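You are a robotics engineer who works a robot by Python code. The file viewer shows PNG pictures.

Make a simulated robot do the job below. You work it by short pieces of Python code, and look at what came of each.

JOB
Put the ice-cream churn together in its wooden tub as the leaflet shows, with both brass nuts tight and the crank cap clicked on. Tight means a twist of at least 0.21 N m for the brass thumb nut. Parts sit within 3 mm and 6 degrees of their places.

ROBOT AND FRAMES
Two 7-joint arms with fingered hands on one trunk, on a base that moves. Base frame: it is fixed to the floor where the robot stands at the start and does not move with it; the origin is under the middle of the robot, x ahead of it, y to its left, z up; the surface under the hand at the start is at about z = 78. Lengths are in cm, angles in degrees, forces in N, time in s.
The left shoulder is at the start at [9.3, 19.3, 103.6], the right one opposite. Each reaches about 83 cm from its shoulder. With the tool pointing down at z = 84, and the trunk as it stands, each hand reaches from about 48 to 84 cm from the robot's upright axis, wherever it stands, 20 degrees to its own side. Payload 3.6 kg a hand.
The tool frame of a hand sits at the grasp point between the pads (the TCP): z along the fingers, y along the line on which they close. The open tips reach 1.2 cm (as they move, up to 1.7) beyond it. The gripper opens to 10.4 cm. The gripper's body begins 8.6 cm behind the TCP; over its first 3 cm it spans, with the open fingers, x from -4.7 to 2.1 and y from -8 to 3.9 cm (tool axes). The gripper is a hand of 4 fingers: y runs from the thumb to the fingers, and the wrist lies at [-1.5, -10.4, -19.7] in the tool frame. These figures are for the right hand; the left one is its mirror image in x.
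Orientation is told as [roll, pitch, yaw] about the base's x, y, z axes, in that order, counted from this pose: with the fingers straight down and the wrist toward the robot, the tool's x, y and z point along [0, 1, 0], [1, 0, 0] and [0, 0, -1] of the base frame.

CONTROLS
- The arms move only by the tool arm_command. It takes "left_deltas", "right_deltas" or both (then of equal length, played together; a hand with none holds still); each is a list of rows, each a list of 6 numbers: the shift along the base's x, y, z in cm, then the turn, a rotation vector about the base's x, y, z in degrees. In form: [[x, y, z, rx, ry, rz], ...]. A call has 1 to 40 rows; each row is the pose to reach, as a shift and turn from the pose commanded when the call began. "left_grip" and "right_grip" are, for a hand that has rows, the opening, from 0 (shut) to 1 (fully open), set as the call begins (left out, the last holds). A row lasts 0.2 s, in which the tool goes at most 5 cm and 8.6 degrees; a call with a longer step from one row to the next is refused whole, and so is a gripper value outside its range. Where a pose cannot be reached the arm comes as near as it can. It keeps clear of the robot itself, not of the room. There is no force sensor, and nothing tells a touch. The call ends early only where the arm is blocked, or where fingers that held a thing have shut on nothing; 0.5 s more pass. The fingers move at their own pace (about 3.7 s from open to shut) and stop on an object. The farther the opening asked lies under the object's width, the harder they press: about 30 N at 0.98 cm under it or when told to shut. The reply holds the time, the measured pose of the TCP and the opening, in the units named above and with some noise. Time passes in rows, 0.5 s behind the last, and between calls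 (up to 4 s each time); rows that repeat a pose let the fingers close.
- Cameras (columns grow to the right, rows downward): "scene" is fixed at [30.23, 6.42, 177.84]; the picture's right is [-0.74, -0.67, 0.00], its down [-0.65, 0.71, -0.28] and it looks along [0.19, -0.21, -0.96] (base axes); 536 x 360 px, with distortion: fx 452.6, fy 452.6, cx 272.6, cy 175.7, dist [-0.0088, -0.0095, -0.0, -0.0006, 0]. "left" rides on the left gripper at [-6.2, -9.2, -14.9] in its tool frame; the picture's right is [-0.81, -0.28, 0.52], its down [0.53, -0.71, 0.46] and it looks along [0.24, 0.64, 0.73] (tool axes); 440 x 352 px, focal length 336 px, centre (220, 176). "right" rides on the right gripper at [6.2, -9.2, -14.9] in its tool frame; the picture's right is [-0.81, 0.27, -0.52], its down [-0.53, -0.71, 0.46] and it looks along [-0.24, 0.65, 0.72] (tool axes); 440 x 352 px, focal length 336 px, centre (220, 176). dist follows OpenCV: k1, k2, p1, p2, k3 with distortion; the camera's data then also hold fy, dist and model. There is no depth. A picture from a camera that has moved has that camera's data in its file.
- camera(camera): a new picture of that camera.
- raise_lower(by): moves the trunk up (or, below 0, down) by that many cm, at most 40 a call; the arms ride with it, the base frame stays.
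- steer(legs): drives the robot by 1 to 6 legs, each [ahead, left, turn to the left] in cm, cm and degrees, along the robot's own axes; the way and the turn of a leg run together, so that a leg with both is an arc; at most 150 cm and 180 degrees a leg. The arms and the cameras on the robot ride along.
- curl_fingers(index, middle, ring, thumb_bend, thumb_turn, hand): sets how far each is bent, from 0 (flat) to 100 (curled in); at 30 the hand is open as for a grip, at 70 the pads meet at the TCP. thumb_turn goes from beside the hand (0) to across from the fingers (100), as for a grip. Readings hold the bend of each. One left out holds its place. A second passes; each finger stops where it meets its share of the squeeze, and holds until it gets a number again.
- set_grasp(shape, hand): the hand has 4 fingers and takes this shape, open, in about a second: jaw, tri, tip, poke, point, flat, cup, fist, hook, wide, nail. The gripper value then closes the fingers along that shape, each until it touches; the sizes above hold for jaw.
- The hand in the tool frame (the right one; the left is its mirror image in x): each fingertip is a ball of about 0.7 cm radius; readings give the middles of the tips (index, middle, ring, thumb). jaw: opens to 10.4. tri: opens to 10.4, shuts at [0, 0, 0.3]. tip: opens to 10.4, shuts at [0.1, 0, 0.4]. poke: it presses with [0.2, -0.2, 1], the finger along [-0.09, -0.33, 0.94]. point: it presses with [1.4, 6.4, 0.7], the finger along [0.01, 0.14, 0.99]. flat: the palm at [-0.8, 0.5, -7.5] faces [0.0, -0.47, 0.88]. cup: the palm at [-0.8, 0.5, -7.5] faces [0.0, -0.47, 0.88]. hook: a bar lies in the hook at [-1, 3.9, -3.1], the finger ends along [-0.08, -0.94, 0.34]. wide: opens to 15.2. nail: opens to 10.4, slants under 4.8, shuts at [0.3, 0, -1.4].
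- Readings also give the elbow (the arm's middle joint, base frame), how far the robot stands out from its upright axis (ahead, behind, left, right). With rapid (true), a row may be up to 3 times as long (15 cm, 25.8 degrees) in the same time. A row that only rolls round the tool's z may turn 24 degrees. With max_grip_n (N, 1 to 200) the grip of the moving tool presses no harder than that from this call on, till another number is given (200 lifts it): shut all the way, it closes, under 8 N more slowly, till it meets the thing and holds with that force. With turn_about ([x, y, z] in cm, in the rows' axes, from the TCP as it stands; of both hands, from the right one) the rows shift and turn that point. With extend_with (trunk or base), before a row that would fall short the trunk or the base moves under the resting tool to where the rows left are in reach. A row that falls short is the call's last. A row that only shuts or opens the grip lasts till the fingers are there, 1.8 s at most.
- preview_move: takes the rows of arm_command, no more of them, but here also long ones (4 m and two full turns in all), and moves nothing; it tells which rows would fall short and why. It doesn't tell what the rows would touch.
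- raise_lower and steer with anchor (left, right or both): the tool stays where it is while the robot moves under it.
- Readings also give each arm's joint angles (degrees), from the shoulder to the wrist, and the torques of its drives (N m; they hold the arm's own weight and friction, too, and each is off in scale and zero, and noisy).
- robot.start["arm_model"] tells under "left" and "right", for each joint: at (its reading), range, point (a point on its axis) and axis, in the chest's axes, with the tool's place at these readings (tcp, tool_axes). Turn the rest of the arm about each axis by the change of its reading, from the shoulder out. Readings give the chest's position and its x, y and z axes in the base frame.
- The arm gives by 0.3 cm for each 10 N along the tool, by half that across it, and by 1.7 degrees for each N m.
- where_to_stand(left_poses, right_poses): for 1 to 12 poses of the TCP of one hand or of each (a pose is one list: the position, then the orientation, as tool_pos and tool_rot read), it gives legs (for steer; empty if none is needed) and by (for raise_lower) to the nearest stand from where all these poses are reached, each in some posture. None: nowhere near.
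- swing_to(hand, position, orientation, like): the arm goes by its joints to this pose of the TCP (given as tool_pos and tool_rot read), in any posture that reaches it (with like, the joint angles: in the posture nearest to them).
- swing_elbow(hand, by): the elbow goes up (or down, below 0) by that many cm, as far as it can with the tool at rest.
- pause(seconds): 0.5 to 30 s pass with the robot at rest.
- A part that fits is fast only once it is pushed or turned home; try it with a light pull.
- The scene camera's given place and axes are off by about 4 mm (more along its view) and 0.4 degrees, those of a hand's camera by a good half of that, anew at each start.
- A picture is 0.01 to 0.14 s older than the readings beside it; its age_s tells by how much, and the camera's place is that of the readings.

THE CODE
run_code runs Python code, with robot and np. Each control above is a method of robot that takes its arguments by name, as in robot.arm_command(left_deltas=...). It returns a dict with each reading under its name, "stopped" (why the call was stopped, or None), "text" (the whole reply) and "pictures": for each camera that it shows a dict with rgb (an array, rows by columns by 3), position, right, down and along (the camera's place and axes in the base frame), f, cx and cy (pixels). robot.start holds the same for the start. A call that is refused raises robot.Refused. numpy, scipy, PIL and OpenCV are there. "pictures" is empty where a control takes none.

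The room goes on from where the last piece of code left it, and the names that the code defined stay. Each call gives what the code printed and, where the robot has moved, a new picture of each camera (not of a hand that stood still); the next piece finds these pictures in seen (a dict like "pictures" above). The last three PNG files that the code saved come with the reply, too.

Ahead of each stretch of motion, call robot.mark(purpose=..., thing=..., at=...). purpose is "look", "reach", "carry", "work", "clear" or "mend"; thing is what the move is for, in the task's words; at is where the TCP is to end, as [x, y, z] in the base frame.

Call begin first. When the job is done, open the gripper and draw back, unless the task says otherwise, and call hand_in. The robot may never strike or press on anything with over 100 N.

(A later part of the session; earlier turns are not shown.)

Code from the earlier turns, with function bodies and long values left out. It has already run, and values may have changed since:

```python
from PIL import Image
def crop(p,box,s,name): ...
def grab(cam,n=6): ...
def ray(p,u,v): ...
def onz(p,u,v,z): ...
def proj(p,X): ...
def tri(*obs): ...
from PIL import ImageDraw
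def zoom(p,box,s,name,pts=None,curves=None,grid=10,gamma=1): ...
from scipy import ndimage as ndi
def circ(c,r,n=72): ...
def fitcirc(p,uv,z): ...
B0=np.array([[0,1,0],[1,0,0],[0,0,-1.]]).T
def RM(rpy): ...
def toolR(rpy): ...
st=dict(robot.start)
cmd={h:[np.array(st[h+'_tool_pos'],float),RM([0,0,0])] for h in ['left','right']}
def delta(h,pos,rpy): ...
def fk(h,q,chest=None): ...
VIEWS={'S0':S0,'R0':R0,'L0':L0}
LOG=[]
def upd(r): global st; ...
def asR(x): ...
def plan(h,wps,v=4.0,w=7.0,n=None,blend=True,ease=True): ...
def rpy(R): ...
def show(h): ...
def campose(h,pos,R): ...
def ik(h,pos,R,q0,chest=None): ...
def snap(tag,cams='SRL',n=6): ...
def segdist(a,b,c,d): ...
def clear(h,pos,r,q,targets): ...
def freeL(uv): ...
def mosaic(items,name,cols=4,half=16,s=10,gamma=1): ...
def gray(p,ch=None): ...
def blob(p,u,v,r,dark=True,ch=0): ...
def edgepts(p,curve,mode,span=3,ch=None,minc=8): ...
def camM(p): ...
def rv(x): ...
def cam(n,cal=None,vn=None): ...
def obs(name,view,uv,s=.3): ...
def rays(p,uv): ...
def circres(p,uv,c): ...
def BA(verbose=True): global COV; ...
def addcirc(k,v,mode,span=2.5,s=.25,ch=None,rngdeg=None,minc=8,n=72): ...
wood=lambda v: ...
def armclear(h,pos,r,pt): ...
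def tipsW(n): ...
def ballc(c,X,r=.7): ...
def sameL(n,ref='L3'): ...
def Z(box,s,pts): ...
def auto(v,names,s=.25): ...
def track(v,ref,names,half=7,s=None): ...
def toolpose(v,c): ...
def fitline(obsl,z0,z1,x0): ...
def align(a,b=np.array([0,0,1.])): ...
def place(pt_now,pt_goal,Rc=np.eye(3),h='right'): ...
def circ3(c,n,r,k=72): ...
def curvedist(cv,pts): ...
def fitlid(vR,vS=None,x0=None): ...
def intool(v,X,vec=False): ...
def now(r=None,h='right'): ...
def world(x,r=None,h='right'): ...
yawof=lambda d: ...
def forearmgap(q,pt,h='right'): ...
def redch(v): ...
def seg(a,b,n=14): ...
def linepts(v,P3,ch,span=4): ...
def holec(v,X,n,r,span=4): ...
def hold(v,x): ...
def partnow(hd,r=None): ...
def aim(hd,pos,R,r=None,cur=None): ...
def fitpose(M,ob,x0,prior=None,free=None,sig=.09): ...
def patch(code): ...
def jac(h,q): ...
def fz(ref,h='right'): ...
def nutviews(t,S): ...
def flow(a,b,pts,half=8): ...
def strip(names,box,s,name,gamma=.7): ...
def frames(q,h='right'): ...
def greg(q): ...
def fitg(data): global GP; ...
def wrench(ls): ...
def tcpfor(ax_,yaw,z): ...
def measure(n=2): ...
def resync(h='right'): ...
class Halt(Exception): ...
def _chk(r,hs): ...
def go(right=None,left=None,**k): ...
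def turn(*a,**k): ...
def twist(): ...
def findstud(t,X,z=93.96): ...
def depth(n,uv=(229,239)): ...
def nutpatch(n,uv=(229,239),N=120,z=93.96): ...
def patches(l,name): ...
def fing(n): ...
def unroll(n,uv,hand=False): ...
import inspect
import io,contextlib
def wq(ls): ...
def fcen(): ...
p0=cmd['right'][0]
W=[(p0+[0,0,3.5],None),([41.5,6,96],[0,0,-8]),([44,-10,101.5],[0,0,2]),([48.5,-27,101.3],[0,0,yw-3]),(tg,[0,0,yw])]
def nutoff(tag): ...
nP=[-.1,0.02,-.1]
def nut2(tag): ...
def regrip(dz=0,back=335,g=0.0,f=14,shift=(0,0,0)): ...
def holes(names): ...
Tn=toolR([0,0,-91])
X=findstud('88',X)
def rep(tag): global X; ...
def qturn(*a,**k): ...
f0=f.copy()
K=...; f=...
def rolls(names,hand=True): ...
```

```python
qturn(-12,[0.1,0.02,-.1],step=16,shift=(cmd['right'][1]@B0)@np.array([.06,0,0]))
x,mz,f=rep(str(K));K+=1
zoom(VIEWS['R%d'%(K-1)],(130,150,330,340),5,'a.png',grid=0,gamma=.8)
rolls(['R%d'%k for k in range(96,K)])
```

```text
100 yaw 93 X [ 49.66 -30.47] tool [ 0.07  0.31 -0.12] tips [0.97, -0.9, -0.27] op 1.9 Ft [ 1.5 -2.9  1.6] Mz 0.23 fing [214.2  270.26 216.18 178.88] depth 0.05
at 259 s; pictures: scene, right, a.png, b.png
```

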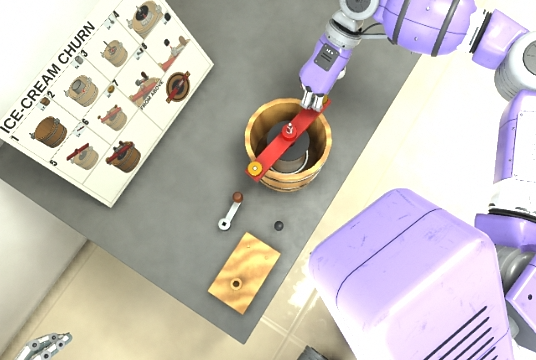

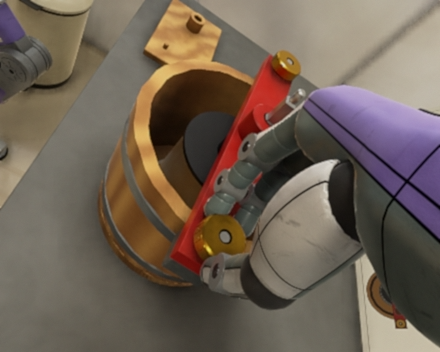

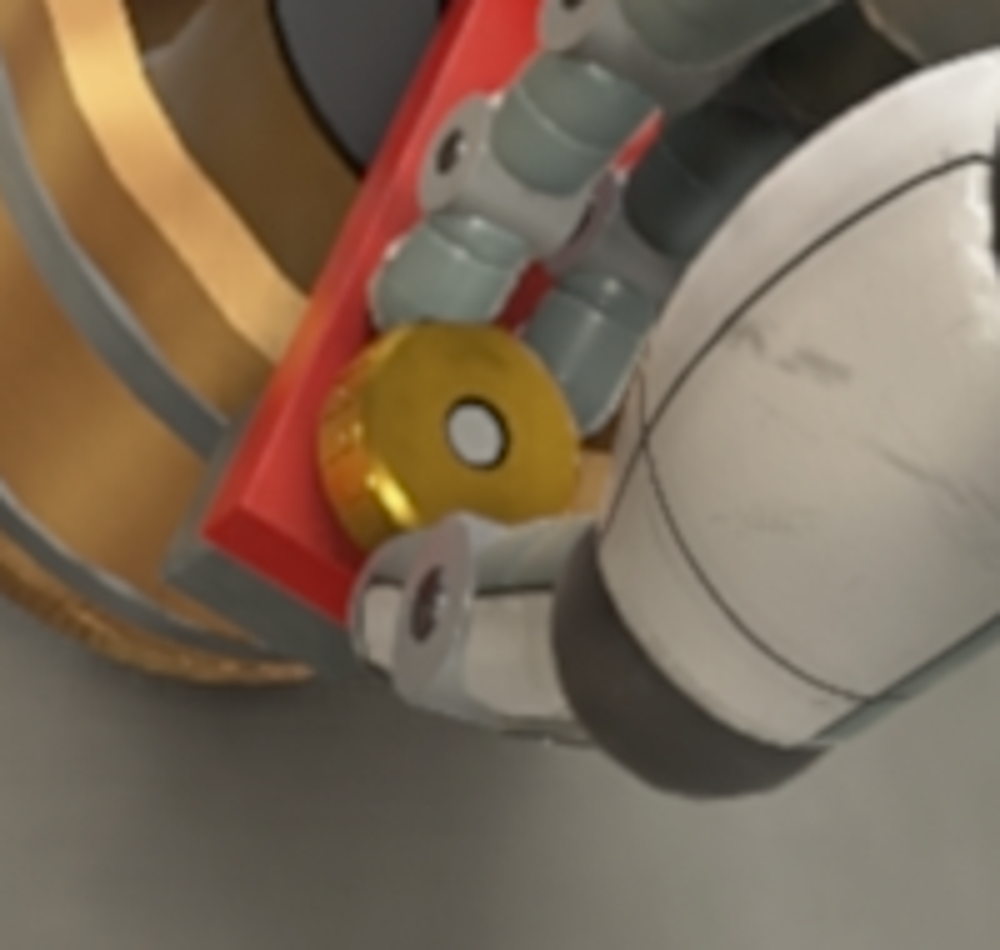

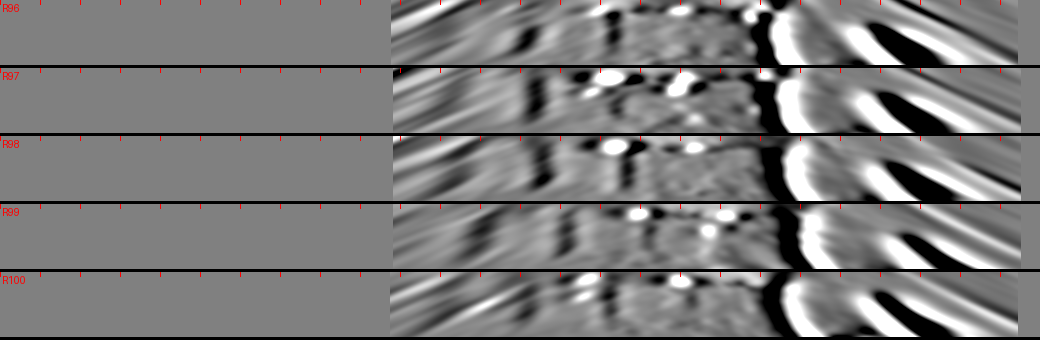

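```python
qturn(-12,[0.05,0.02,-.1],step=16,shift=(cmd['right'][1]@B0)@np.array([.06,0,0]),max_grip_n=32,right_grip=0.10)
x,mz,f=rep(str(K));K+=1
zoom(VIEWS['R%d'%(K-1)],(130,150,330,340),5,'a.png',grid=0,gamma=.8)
rolls(['R%d'%k for k in range(96,K)])
```

```text
101 yaw 81 X [ 49.86 -30.5 ] tool [-0.04  0.35 -0.02] tips [0.83, -0.9, -0.27] op 1.81 Ft [ 3.2 -2.4  0.5] Mz 0.30 fing [215.08 270.15 218.81 179.73] depth 0.049
at 260 s; pictures: scene, right, a.png, b.png
```

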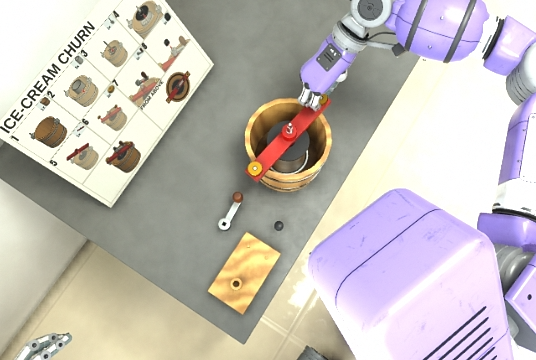

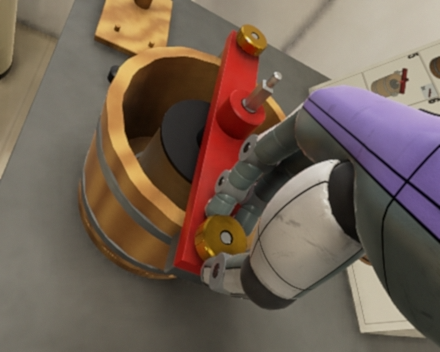

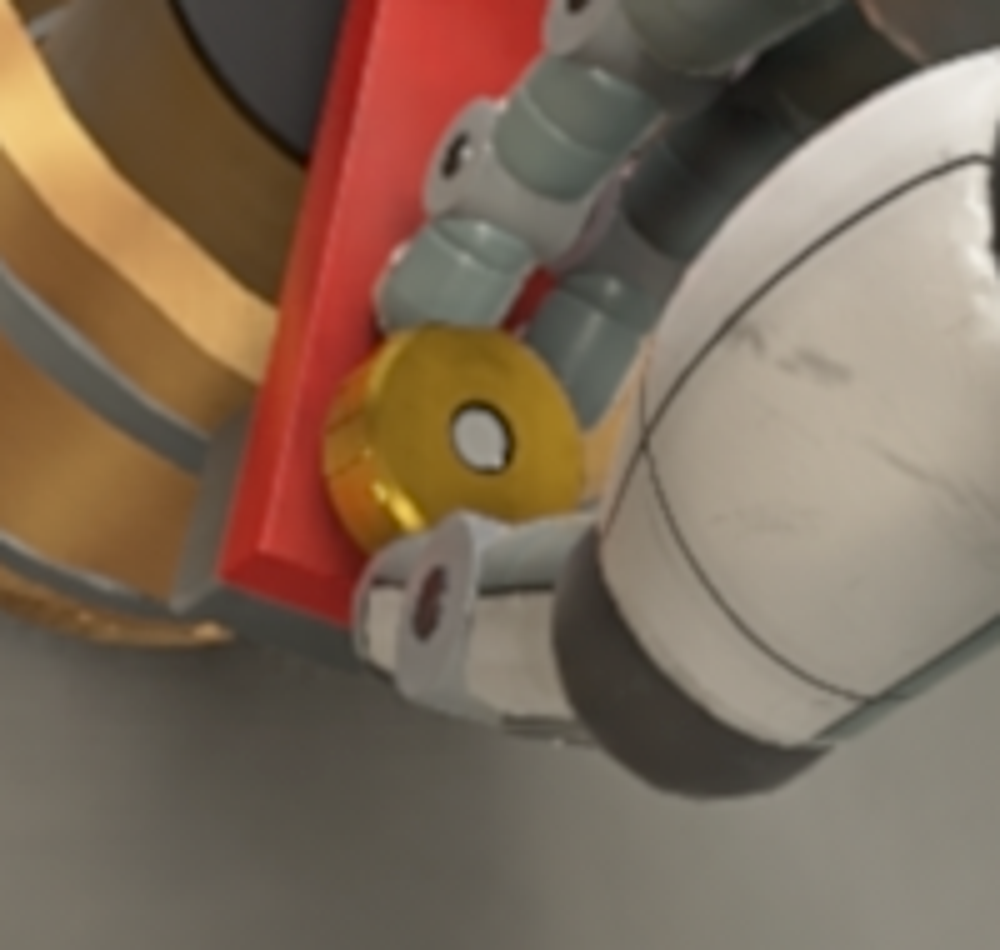

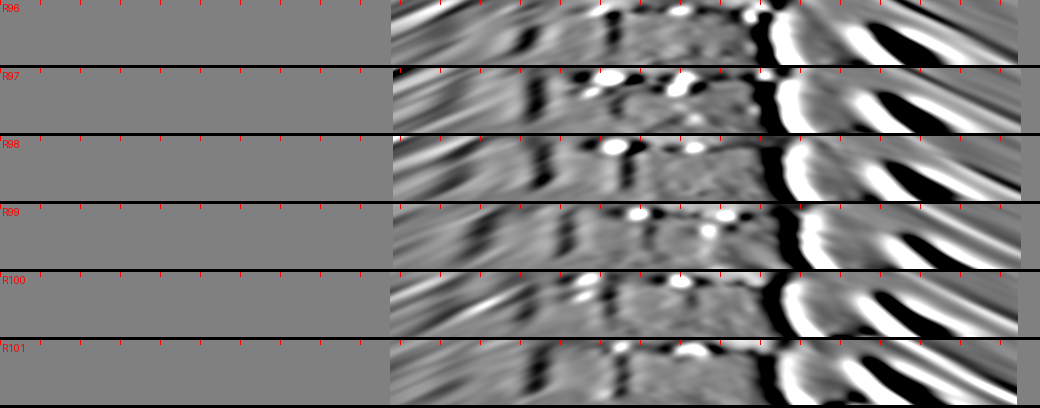

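```python
def unrollw(n,uv,a0):
    v=VIEWS[n];u,w=blob(v,*uv,8.5,dark=False,ch=2);c=cam(n);X=onz(c,u,w,93.96)+[0,0,.05]
    an=np.radians(np.arange(0,260,.25)+a0);zz=np.arange(0,1.3,.02);Pw=np.stack([X[0]+1.4*np.cos(an)[None]+0*zz[:,None],X[1]+1.4*np.sin(an)[None]+0*zz[:,None],X[2]-zz[:,None]+0*an[None]],2).reshape(-1,3)
    q=proj(c,Pw);a=v['rgb'].astype(float);L=np.log(5+ndi.map_coordinates(a[...,0]+a[...,1],[q[:,1],q[:,0]],order=3)).reshape(len(zz),-1)
    d=c['position']-X;vis=np.cos(an-np.arctan2(d[1],d[0]))>.2
    L=L-ndi.gaussian_filter1d(L,16,axis=1);im=Image.fromarray(np.clip(128+L*vis*1200,0,255).astype(np.uint8)).convert('RGB');dr=ImageDraw.Draw(im);dr.text((2,2),n,fill=(255,0,0))
    for k in range(0,1040,80): dr.line([(k,0),(k,6)],fill=(255,0,0))
    return im
ims=[unrollw(n,uv,-110) for n,uv in [('R67',(221,235)),('R70',(217,232)),('R71',(221,236)),('R72',(224,238)),('R73',(224,237)),('R74',(227,239)),('R75',(228,240)),('R77',(226,239))]]+[unrollw('R%d'%k,(224,237),100) for k in range(97,102)]
M=Image.new('RGB',(ims[0].width,sum(i.height+3 for i in ims)))
for k,i in enumerate(ims): M.paste(i,(0,k*(i.height+3)))
M.save('b.png')
strip(['S80','S99','S100','S101'] if 'S99' in VIEWS else ['S80'],(235,80,345,190),4,'a.png',1) if False else None
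snap('101s','S');print(blob(S101s,254.5,167.9,4,dark=False,ch=2),blob(S101s,289.4,123.7,2.5,dark=False,ch=2))
```

```text
(254.54644514477374, 167.87912771781814) (289.6168610371202, 124.04209131215573)
at 260 s; pictures: b.png
```

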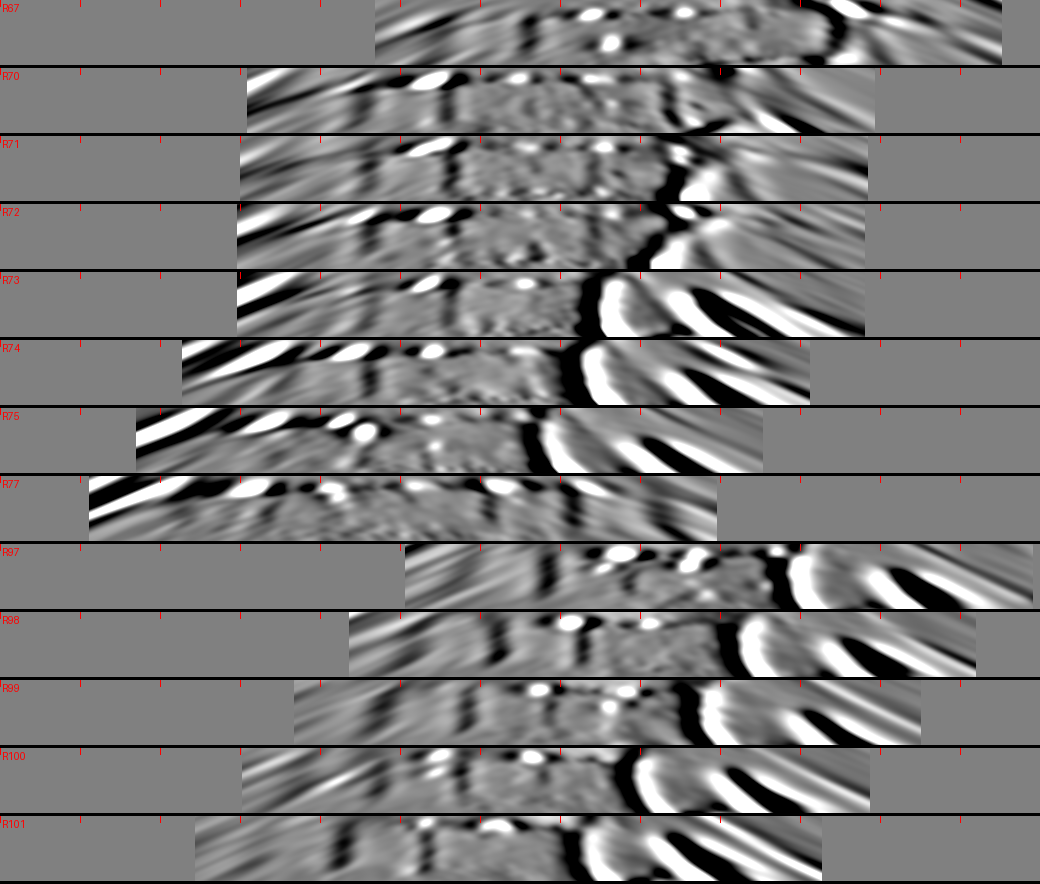

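```python
qturn(-9,[0.0,0.02,-.1],step=16)
x,mz,f=rep(str(K));K+=1
zoom(VIEWS['R%d'%(K-1)],(130,150,330,340),5,'a.png',grid=0,gamma=.8)
ims=[unrollw('R%d'%k,(224,237),100) for k in range(97,K)]
M=Image.new('RGB',(ims[0].width,sum(i.height+3 for i in ims)))
for k,i in enumerate(ims): M.paste(i,(0,k*(i.height+3)))
M.save('b.png')
```

```text
102 yaw 72 X [ 49.89 -30.56] tool [ 0.3   0.23 -0.11] tips [0.83, -0.96, -0.08] op 1.81 Ft [-3.6 -3.2  0.5] Mz 0.20 fing [213.67 269.51 220.78 181.1 ] depth 0.049
at 261 s; pictures: scene, right, a.png, b.png
```

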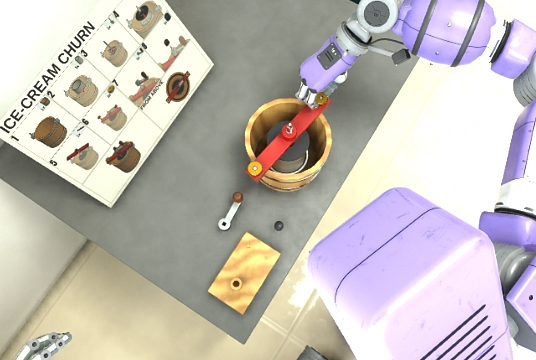

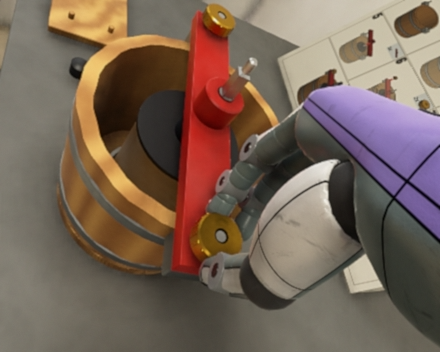

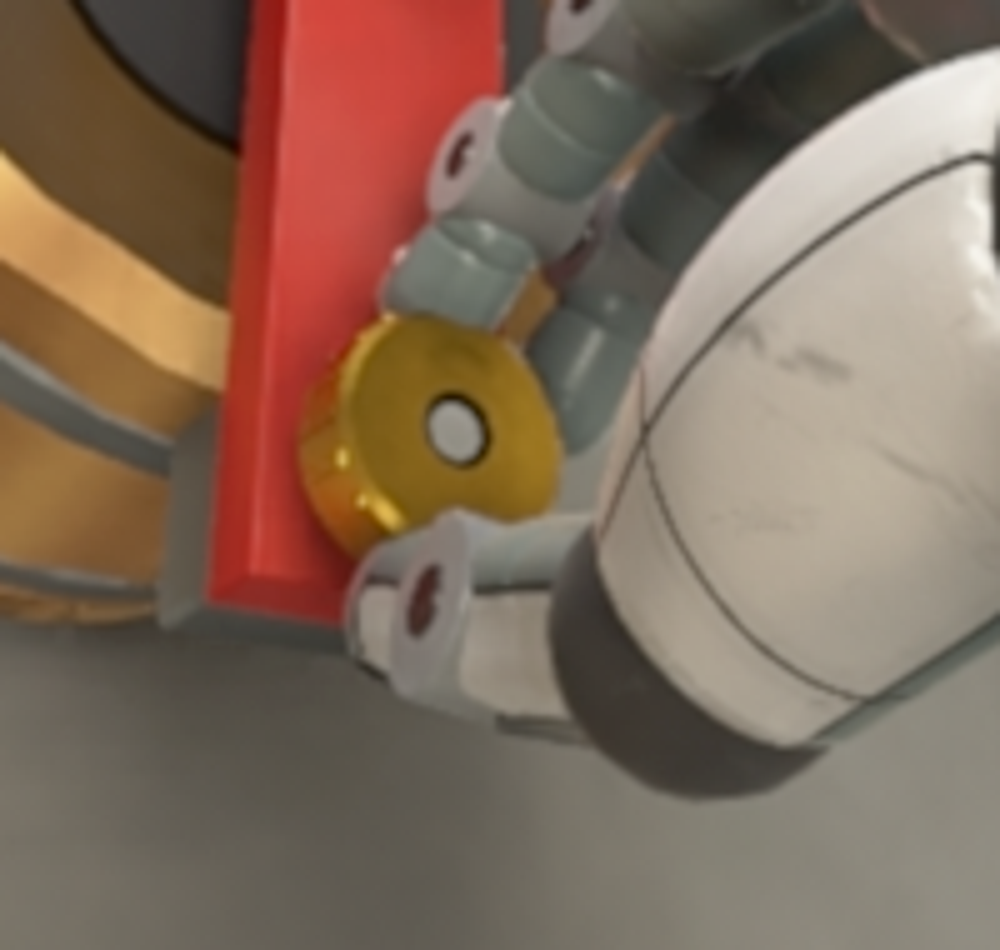

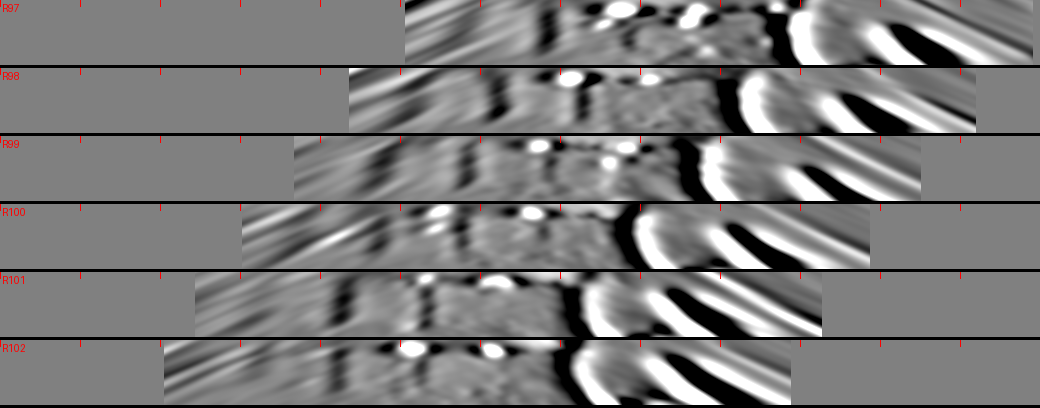

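```python
snap('103','SL',n=10)
a=zoom(S103,(205,180,295,240),12,'a.png',grid=10,gamma=1)
zoom(L103,(290,160,400,240),10,'b.png',grid=10,gamma=.8)
H=np.array([49.25,.22,80.1])
for n in VIEWS:
    if n[0]=='R':
        try:
            c=cam(n);uv=proj(c,H);uc=proj(c,np.array([40.3,-7.4,79.5]))
            f=lambda uv:'%s'%np.round(uv) if 0<uv[0]<440 and 0<uv[1]<352 else '-'
            if f(uv)!='-' or f(uc)!='-': print(n,f(uv),round(np.linalg.norm(c['position']-H)),f(uc),end=' | ')
        except Exception as e: pass
```

```text
R2 [ 20. 294.] 47 - | R9 [214. 267.] 43 - | R10 [251. 250.] 37 - | R11 [225. 263.] 41 - | R28 [229. 165.] 28 [287. 308.] | R29 [301. 176.] 26 - | R30 [ 80. 163.] 36 - | R31 [ 86. 156.] 35 - | R32 [ 87. 155.] 35 - | R33 [ 86. 154.] 35 - | R34 [262. 271.] 38 [181. 201.] | R35 [150. 160.] 37 [ 40. 211.] | R36 [ 89. 151.] 35 - | R37 - 33 [242. 326.] | R38 [150. 157.] 36 [ 40. 209.] | R39 [ 89. 152.] 35 - | R40 - 33 [241. 326.] | R41 [150. 157.] 36 [ 39. 209.] | R42 [ 88. 151.] 35 - | R45 [271. 316.] 37 [207. 219.] | R46 [181. 167.] 37 [ 68. 189.] | R47 [ 89. 149.] 34 - | R50 - 33 [245. 329.] | R51 - 36 [226. 246.] | R52 [  6. 187.] 33 - | R53 [ 31. 193.] 32 - | R54 [ 66. 151.] 34 - | R55 [ 75. 193.] 34 - | R56 [ 83. 182.] 32 - | R58 [  2. 305.] 31 - | R59 [ 26. 216.] 33 - | R60 [ 25. 210.] 31 - | R61 [ 25. 207.] 31 - | R70 - 31 [225. 323.] | R71 - 31 [228. 327.] | R72 - 31 [230. 326.] | R73 - 31 [230. 325.] | R74 - 32 [231. 304.] | R75 - 33 [229. 284.] | R76 - 34 [226. 265.] | R77 - 33 [223. 263.] | R78 [310. 196.] 30 [381. 324.] | R79 [337. 183.] 29 [415. 320.] | R83 [65. 24.] 46 - | R85 [67. 20.] 46 - | R86 [67. 20.] 45 - | R87 [67. 22.] 45 - | R93 - 47 [342. 343.] | R94 - 48 [333. 288.] | R95 [375. 318.] 49 [317. 240.] | R96 [357. 258.] 50 [294.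 198.] | R97 [333. 207.] 51 [267. 161.] | R98 [305. 162.] 51 [235. 130.] | R99 [271. 124.] 51 [198. 104.] | R100 [239.  94.] 50 [162.  85.] | R101 [201.  70.] 49 [121.  72.] | R102 [166.  51.] 48 [82. 63.] |
at 261 s; pictures: a.png, b.png
```

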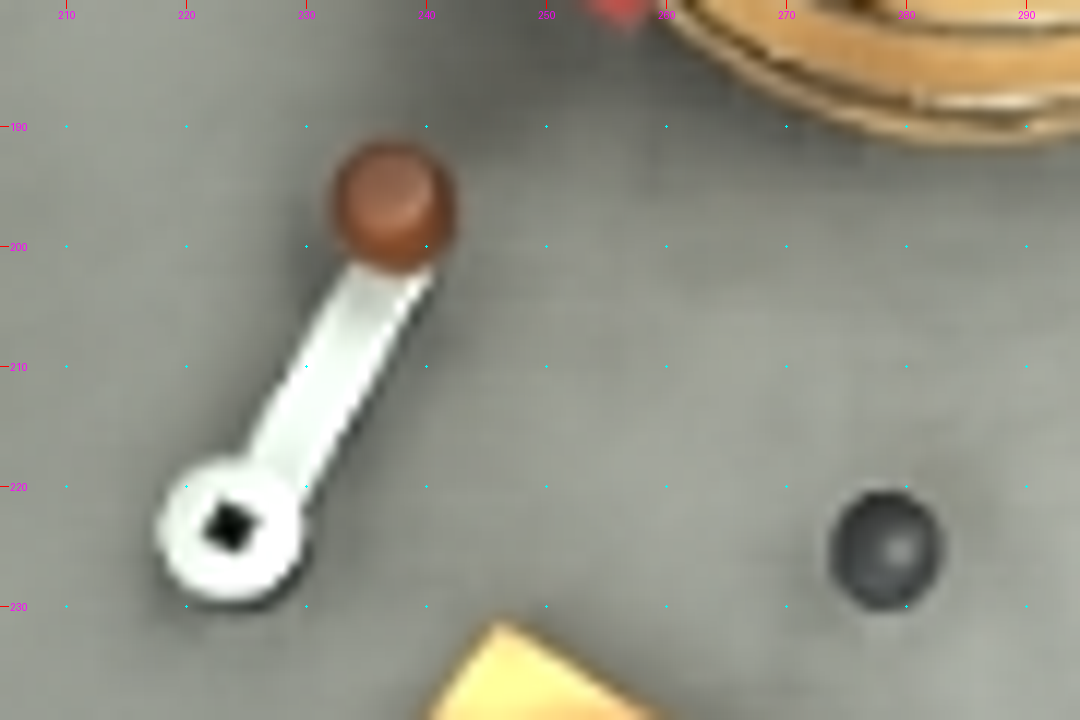

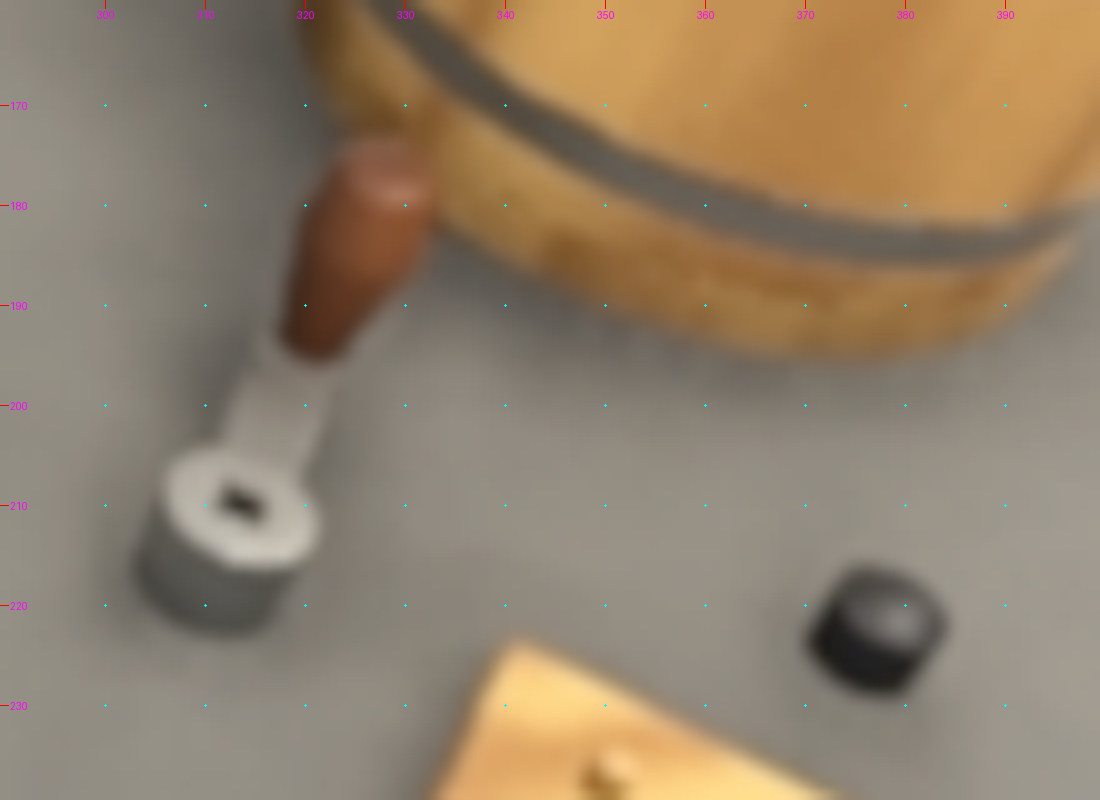

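```python
def crops(names,X,hw,s,file,pts=None,curves=None,gamma=.8,cols=3,grid=10):
    ims=[]
    for n in names:
        c=cam({'S':'S1','L':'L26'}.get(n[0],n));u,v=np.round(proj(c,np.array(X))).astype(int)
        im=zoom(VIEWS[n],(u-hw,v-hw,u+hw,v+hw),s,None,pts=None if pts is None else proj(c,np.array(pts)),curves=None if curves is None else [proj(c,np.array(k)) for k in curves],grid=grid,gamma=gamma);ImageDraw.Draw(im).text((30,30),n,fill=(255,255,0));ims.append(im)
    w=ims[0].width+3;M=Image.new('RGB',(w*min(cols,len(ims)),w*((len(ims)+cols-1)//cols)))
    for k,im in enumerate(ims): M.paste(im,(k%cols*w,k//cols*w))
    M.save(file)
crops(['R30','R35','R46','R55','R56','R60'],[50,-3,80.5],45,5,'a.png',pts=[H])
crops(['R70','R75','R77','R82','R86','R101'],[49.7,-20.8,96.2],32,7,'b.png')
```

```text
at 261 s; pictures: a.png, b.png
```

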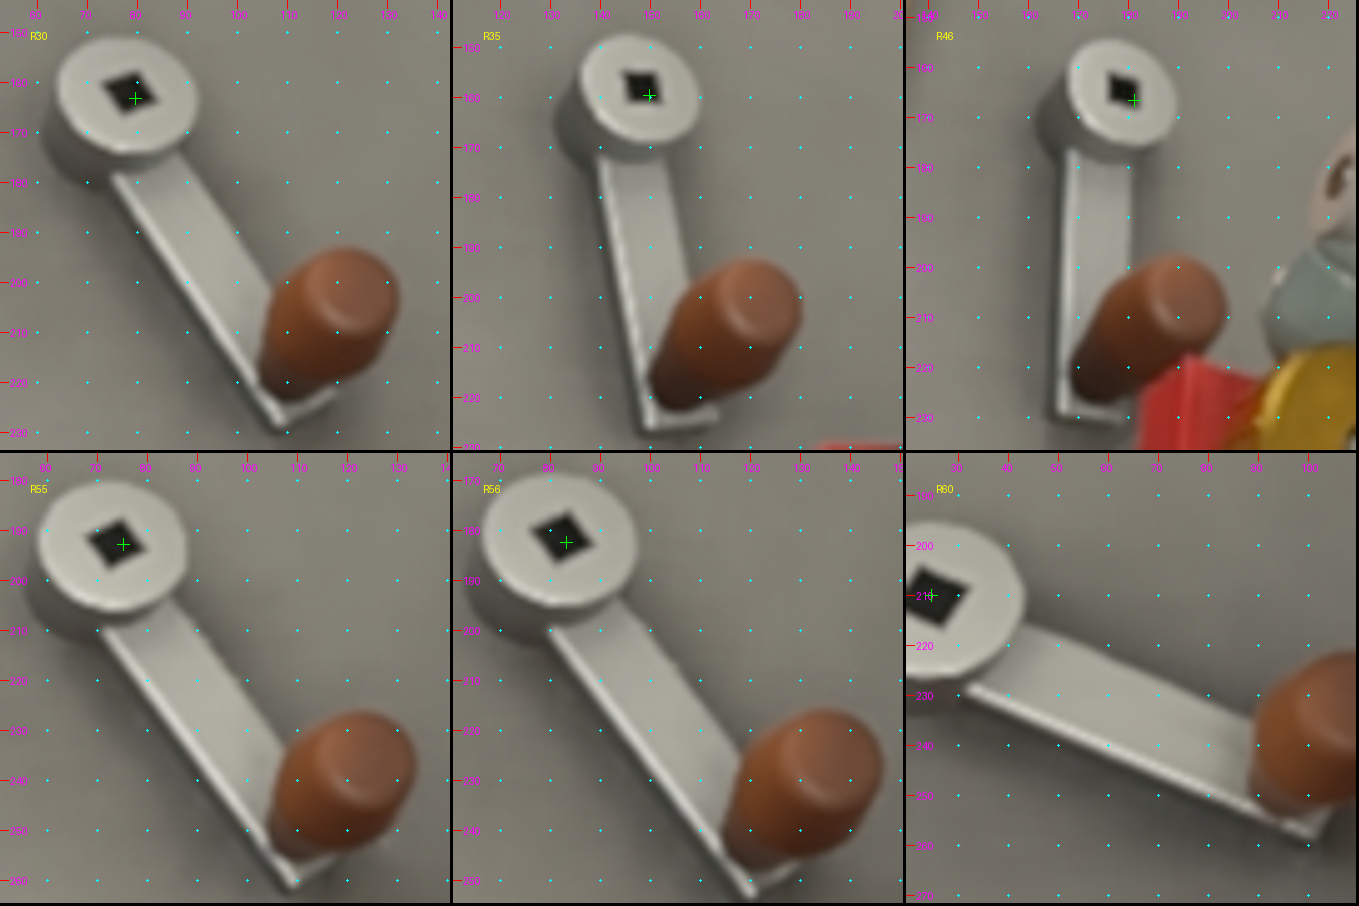

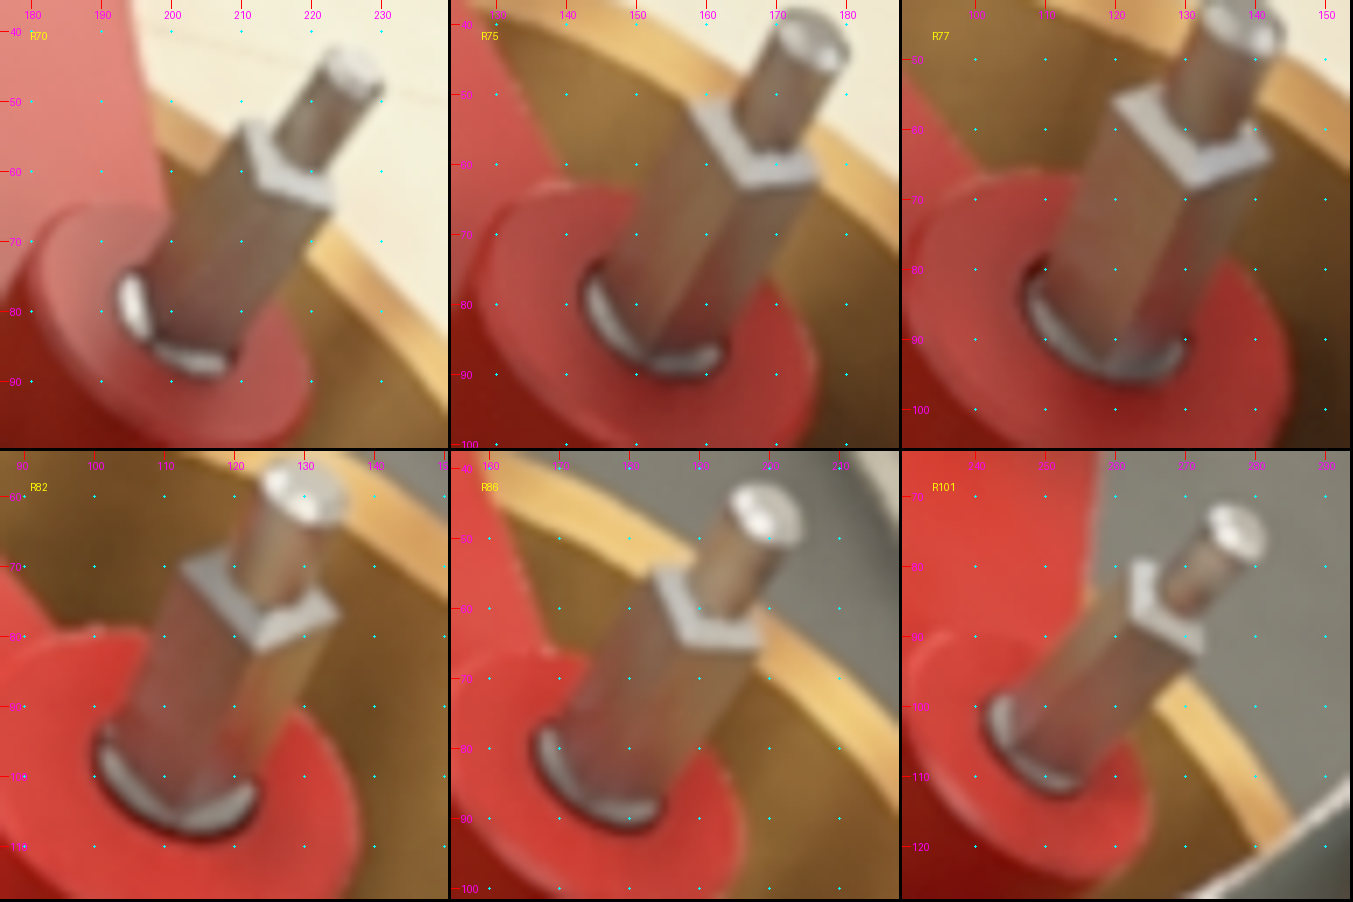

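```python
sq={'R77':[(119.3,55.7),(131.2,68.7),(142.8,63.6)],'R75':[(157.3,51.3),(165.3,63.5),(176.3,62.0)],'R82':[(112.0,70.0),(123.3,82.4),(135.4,77.0)],'R86':[(183.3,54.2),(188.3,65.3),(199.3,65.8)],'R70':[(210.3,52.7),(212.7,62.3),(223.0,65.3)]}
ang=lambda d:np.degrees(np.arctan2(d[1],d[0]))
for n,c3 in sq.items():
    P=[onz(cam(n),*uv,96.8) for uv in c3];m=lambda a:round((a+45)%90-45,1)
    print(n,m(ang(P[1]-P[0])),m(ang(P[2]-P[1])),m(ang(P[2]-P[0])-45),np.linalg.norm(P[1]-P[0]).round(2),np.linalg.norm(P[2]-P[1]).round(2),(P[0]+P[2])/2)
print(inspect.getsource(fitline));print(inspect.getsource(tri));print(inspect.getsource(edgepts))
print('hub',tri([(cam('S1'),*blob(S103,223.7,223.3,4)),(cam('L26'),*blob(L103,313.7,209.9,4))]))
print('knob',tri([(cam('S1'),236.9,195.1),(cam('L26'),328.3,176.6),(cam('R35'),171.8,200.3),(cam('R56'),136.5,235.7)]))
print('arm corner',tri([(cam('R30'),108.3,228.3),(cam('R35'),149.8,226.0),(cam('R46'),166.5,229.3),(cam('R55'),109.3,260.7),(cam('R56'),120.3,262.7),(cam('R60'),101,257.8)]))
```

```text
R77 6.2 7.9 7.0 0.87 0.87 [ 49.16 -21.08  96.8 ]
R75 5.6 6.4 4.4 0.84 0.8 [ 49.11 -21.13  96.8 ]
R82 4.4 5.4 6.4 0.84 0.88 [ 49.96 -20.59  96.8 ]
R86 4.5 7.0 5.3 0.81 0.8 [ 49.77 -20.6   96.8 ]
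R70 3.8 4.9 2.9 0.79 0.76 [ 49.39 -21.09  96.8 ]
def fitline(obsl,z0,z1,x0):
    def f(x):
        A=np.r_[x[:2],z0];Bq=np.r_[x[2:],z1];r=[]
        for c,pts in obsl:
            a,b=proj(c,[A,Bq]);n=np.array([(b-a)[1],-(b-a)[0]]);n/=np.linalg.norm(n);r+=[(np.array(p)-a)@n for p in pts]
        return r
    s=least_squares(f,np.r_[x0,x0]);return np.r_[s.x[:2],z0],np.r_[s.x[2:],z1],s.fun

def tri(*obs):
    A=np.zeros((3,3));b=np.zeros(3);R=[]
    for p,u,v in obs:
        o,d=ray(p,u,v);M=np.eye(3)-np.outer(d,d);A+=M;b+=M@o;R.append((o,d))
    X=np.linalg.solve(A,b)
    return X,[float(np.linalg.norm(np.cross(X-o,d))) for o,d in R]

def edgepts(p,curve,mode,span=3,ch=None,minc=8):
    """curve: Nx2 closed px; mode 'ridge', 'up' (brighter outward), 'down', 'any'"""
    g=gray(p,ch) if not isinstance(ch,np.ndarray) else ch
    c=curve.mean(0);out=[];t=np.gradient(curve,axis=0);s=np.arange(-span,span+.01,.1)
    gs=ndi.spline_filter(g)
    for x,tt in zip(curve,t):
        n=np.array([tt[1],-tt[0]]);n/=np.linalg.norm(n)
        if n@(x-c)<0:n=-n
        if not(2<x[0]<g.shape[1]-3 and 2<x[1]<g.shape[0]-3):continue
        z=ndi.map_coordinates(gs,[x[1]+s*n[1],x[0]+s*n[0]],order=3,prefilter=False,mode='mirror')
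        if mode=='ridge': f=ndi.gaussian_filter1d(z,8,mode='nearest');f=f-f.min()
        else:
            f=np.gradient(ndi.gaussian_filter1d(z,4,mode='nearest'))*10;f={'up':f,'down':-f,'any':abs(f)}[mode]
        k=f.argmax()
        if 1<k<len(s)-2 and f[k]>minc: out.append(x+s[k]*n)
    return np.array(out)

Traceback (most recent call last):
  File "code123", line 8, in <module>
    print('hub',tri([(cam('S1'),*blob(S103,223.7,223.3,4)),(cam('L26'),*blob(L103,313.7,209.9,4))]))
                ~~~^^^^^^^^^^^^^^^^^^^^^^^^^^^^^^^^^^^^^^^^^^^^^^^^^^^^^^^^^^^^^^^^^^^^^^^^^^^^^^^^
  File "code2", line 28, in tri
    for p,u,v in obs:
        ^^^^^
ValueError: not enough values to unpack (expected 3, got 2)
at 261 s; pictures: none, as the robot has not moved
```

```python
print('hub',tri((cam('S1'),*blob(S103,223.7,223.3,4)),(cam('L26'),*blob(L103,313.7,209.9,4))))
hubs=[(cam(n),*blob(VIEWS[n],*proj(cam(n),H)-[1,1],8)) for n in ['R30','R35','R46','R55','R56','R60']]
print('hub R',tri(*hubs),tri(*hubs,(cam('S1'),*blob(S103,223.7,223.3,4)),(cam('L26'),*blob(L103,313.7,209.9,4))))
print([onz(c,u,v,80.05) for c,u,v in hubs])
print('knob',tri((cam('S1'),236.9,195.1),(cam('L26'),328.3,176.6),(cam('R35'),171.8,200.3),(cam('R56'),136.5,235.7)))
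print('arm corner',tri((cam('R30'),108.3,228.3),(cam('R35'),149.8,226.0),(cam('R46'),166.5,229.3),(cam('R55'),109.3,260.7),(cam('R56'),120.3,262.7),(cam('R60'),101,257.8)))
def lineang(n,a,b,z,mode='ridge',cn=None):
    cv=np.linspace(a,b,40);e=edgepts(VIEWS[n],cv,mode,2.5,minc=3);P=np.array([onz(cam(cn or n),*uv,z) for uv in e])[:,:2];m=P.mean(0);d=np.linalg.svd(P-m)[2][0];return round((ang(d)+45)%90-45,1),m,len(e)
for n,a,b in [('R30',(78,182),(102,219)),('R35',(140.7,175),(148,216)),('R46',(168.3,179),(166.7,222)),('R55',(74,213),(102,251)),('R56',(83,203),(112,242)),('R60',(36,230),(86,251))]: print(n,lineang(n,a,b,78.9))
print(lineang('S103',(226,216),(232.5,204),78.9,'any','S1'),lineang('S103',(231,219),(239,204.5),78.9,'any','S1'))
print('cap',tri((cam('S1'),278.3,225.0),(cam('L26'),378.0,220.8),(cam('R70'),225.8,319.3)))
crops(['R70','R71','R72','R78','R35','R28'],[40.3,-7.4,79],22,10,'a.png')
```

```text
hub (array([49.21,  0.21, 80.06]), [0.020890040254085883, 0.02089004025409817])
hub R (array([49.01,  0.13, 80.47]), [0.05650989410474866, 0.03966477294748304, 0.15028129023088452, 0.0029602225120044377, 0.07040949119600305, 0.08112999283525338]) (array([49.13,  0.27, 80.18]), [0.05640504260131453, 0.08385574801395598, 0.173506456758887, 0.032603835867138144, 0.05592678325587022, 0.11058845857574406, 0.09340552874207468, 0.06796449959966329])
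[array([49.2 ,  0.4 , 80.05]), array([49.11,  0.42, 80.05]), array([48.98,  0.35, 80.05]), array([49.15,  0.29, 80.05]), array([49.23,  0.35, 80.05]), array([49.24,  0.21, 80.05])]
knob (array([50.71, -6.05, 83.04]), [0.15765370877642954, 0.12329171828703286, 0.3676234307618465, 0.5063956370164472])
arm corner (array([50.03, -7.01, 79.39]), [0.1853830409354562, 0.05842478240740583, 0.05266149352157015, 0.20127769563996054, 0.6165116506690821, 0.25877056302334384])
R30 (np.float64(14.4), array([49.53, -3.4 ]), 40)
R35 (np.float64(13.8), array([49.44, -3.44]), 40)
R46 (np.float64(13.8), array([49.4 , -3.63]), 40)
R55 (np.float64(14.3), array([49.47, -3.44]), 40)
R56 (np.float64(14.4), array([49.55, -3.38]), 40)
R60 (np.float64(14.6), array([49.52, -3.36]), 40)
(np.float64(14.9), array([50.72, -2.86]), 40) (np.float64(14.9), array([49.4 , -3.46]), 40)
cap (array([40.21, -7.67, 79.32]), [0.07573762146942777, 0.13120221051468225, 0.17826979005598598])
at 261 s; pictures: a.png
```

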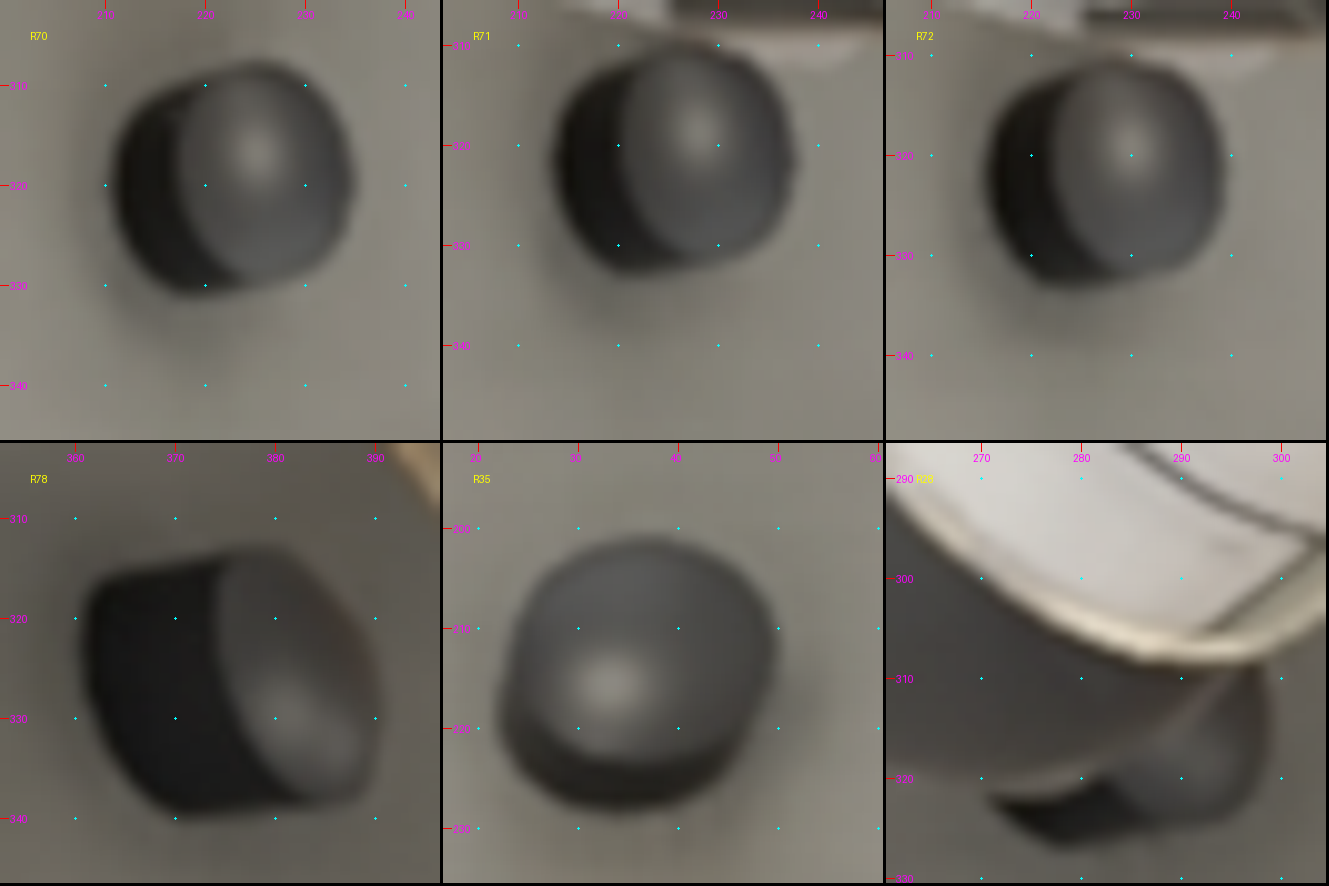

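```python
H=np.array([49.2,.22,80.06])
q,e=ik('right',[49.2,.22,79.8],[0,0,14.5],[118.6,26.2,-113,132.4,-147.1,76.6,-82.0]);print(q,e,fk('right',q)[2][[3,5]])
obst=[np.array([49.77,-20.78,97.8]),np.array([49.6,-10.8,94]),np.array([48,-9.4,92.65])]+[np.array([49.77+8.9*np.cos(a),-20.78+8.9*np.sin(a),91.05]) for a in np.radians(np.arange(90,200,15))]
print([round(forearmgap(q,o),1) for o in obst])
p0=cmd['right'][0]
W=[(p0+[0,0,3.4],[0,0,-240]),([49,-27,101],[0,0,-190]),([48.5,-14,101],[0,0,-95]),([49,-.5,96.5],[0,0,-15]),([49.15,.22,88],[0,0,10]),([49.15,.22,83],[0,0,14.5])]
go(W,w=20,preview=True)
go(W+[([49.15,.22,79.8],None)],w=20,preview=True)
```

```text
Traceback (most recent call last):
  File "code125", line 3, in <module>
    q,e=ik('right',[49.2,.22,79.8],[0,0,14.5],[118.6,26.2,-113,132.4,-147.1,76.6,-82.0]);print(q,e,fk('right',q)[2][[3,5]])
                                                                                                   ~~~~~~~~~~~~~~~~^^^^^^^
TypeError: list indices must be integers or slices, not list
at 261 s; pictures: none, as the robot has not moved
```

```python
print(q,e,np.array(fk('right',q)[2])[[3,5]])
obst=[np.array([49.77,-20.78,97.8]),np.array([49.6,-10.8,94]),np.array([48,-9.4,92.65])]+[np.array([49.77+8.9*np.cos(a),-20.78+8.9*np.sin(a),91.05]) for a in np.radians(np.arange(90,200,15))]
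print([float(round(forearmgap(q,o),1)) for o in obst])
p0=cmd['right'][0]
W=[(p0+[0,0,3.4],[0,0,-240]),([49,-27,101],[0,0,-190]),([48.5,-14,101],[0,0,-95]),([49,-.5,96.5],[0,0,-15]),([49.15,.22,88],[0,0,10]),([49.15,.22,83],[0,0,14.5])]
go(W,w=20,preview=True)
r=go(W+[([49.15,.22,79.8],None)],w=20,preview=True);print(r['text'])
```

```text
[ 119.62   26.87 -110.97  115.45 -141.12   66.96  -89.  ] 0.0005257331774931426 [[ 37.02 -30.96 109.36]
 [ 39.46  -3.85  99.52]]
[7.7, 7.6, 6.7, 9.7, 8.3, 7.2, 6.7, 6.6, 6.9, 7.8, 8.9]
22 rows: right hand would fall short: row 12, 13, 14, 15, 16, 17, 18, 19, 20, 21, 22 (row 12: joint 1, 7 at its end (1 is at the shoulder); short by 1.4 cm and 151.0 degrees; another posture of the arm reaches the last pose; with extend_with the robot looks for a place from which the rows are in reach)
23 rows: right hand would fall short: row 12, 13, 14, 15, 16, 17, 18, 19, 20, 21, 22, 23 (row 12: joint 1, 7 at its end (1 is at the shoulder); short by 1.3 cm and 153.0 degrees; another posture of the arm reaches the last pose; with extend_with the robot looks for a place from which the rows are in reach)
right hand would fall short: row 12, 13, 14, 15, 16, 17, 18, 19, 20, 21, 22, 23 (row 12: joint 1, 7 at its end (1 is at the shoulder); short by 1.3 cm and 153.0 degrees; another posture of the arm reaches the last pose; with extend_with the robot looks for a place from which the rows are in reach)
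right fingertips at the last pose, as now bent (base frame): [[50.4, 1.5, 79.5], [50.6, -0.3, 79.6], [49.4, -2.3, 86.4], [47.4, -0.3, 79.5]]
at 261 s; pictures: scene
```

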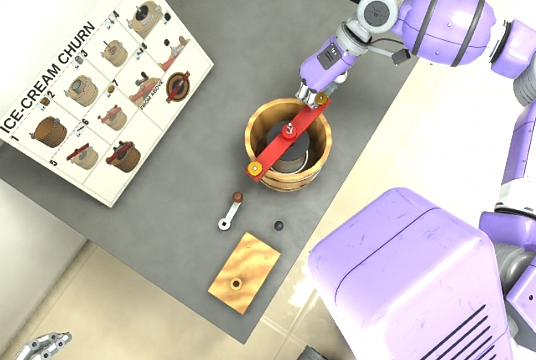

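```python
W=[(p0+[0,0,1.3],[0,0,-200]),(p0+[0,0,2.6],[0,0,-110]),([47.5,-28,99],[0,0,-50]),([45.5,-20,100],[0,0,-15]),([48.5,-1.5,97],[0,0,5]),([49.15,.22,88],[0,0,12]),([49.15,.22,83],[0,0,14.5])]
go(W,w=20,preview=True)
r=go(W+[([49.15,.22,79.8],None)],w=20,preview=True)
rows=plan('right',W,4,20)[0];print(np.round(rows,1))
```

```text
28 rows: right hand would fall short: row 12, 13, 14, 15, 16, 17, 18, 19, 20, 21, 22, 23, 24, 25, 26, 27, 28 (row 12: joint 7 at its end (1 is at the shoulder); short by 0.3 cm and 141.0 degrees; another posture of the arm reaches the last pose; with extend_with the robot looks for a place from which the rows are in reach)
29 rows: right hand would fall short: row 12, 13, 14, 15, 16, 17, 18, 19, 20, 21, 22, 23, 24, 25, 26, 27, 28, 29 (row 12: joint 7 at its end (1 is at the shoulder); short by 0.3 cm and 143.0 degrees; another posture of the arm reaches the last pose; with extend_with the robot looks for a place from which the rows are in reach)
[[   0.     0.     0.1    0.     0.     5.7]
 [   0.     0.     0.2    0.     0.    12.4]
 [   0.     0.     0.3    0.     0.    20.9]
 [   0.     0.     0.5    0.     0.    31.8]
 [   0.     0.     0.7    0.     0.    45.2]
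 [   0.     0.     0.9    0.     0.    61.3]
 [   0.     0.     1.2    0.     0.    79.4]
 [   0.     0.     1.5    0.     0.    99.2]
 [   0.     0.     1.8    0.     0.   120. ]
 [   0.     0.     2.1    0.     0.   141. ]
 [  -0.     0.1    2.4    0.     0.   162. ]
 [  -0.3    0.4    2.9   -0.    -0.  -177.4]
 [  -1.     1.1    3.6   -0.    -0.  -157.2]
 [  -1.8    2.2    4.4   -0.    -0.  -137.3]
 [  -2.7    4.2    5.1   -0.    -0.  -118.1]
 [  -3.6    7.5    5.6   -0.    -0.  -101.1]
 [  -4.    11.5    5.7    0.     0.   -86.2]
 [  -3.7   15.6    5.3    0.     0.   -81.8]
 [  -3.    19.6    4.6    0.     0.   -77.3]
 [  -2.3   23.7    4.     0.     0.   -73. ]
 [  -1.8   27.1    2.9    0.     0.   -68.8]
 [  -1.4   29.2    0.9    0.     0.   -65.5]
 [  -1.1   30.2   -1.8    0.     0.   -63.1]
 [  -0.9   30.6   -4.5    0.     0.   -61. ]
 [  -0.8   30.9   -6.6    0.     0.   -59.6]
 [  -0.8   30.9   -8.4    0.     0.   -58.7]
 [  -0.8   30.9   -9.7    0.     0.   -58.1]
 [  -0.8   30.9  -10.9    0.     0.   -57.5]]
at 261 s; pictures: scene
```

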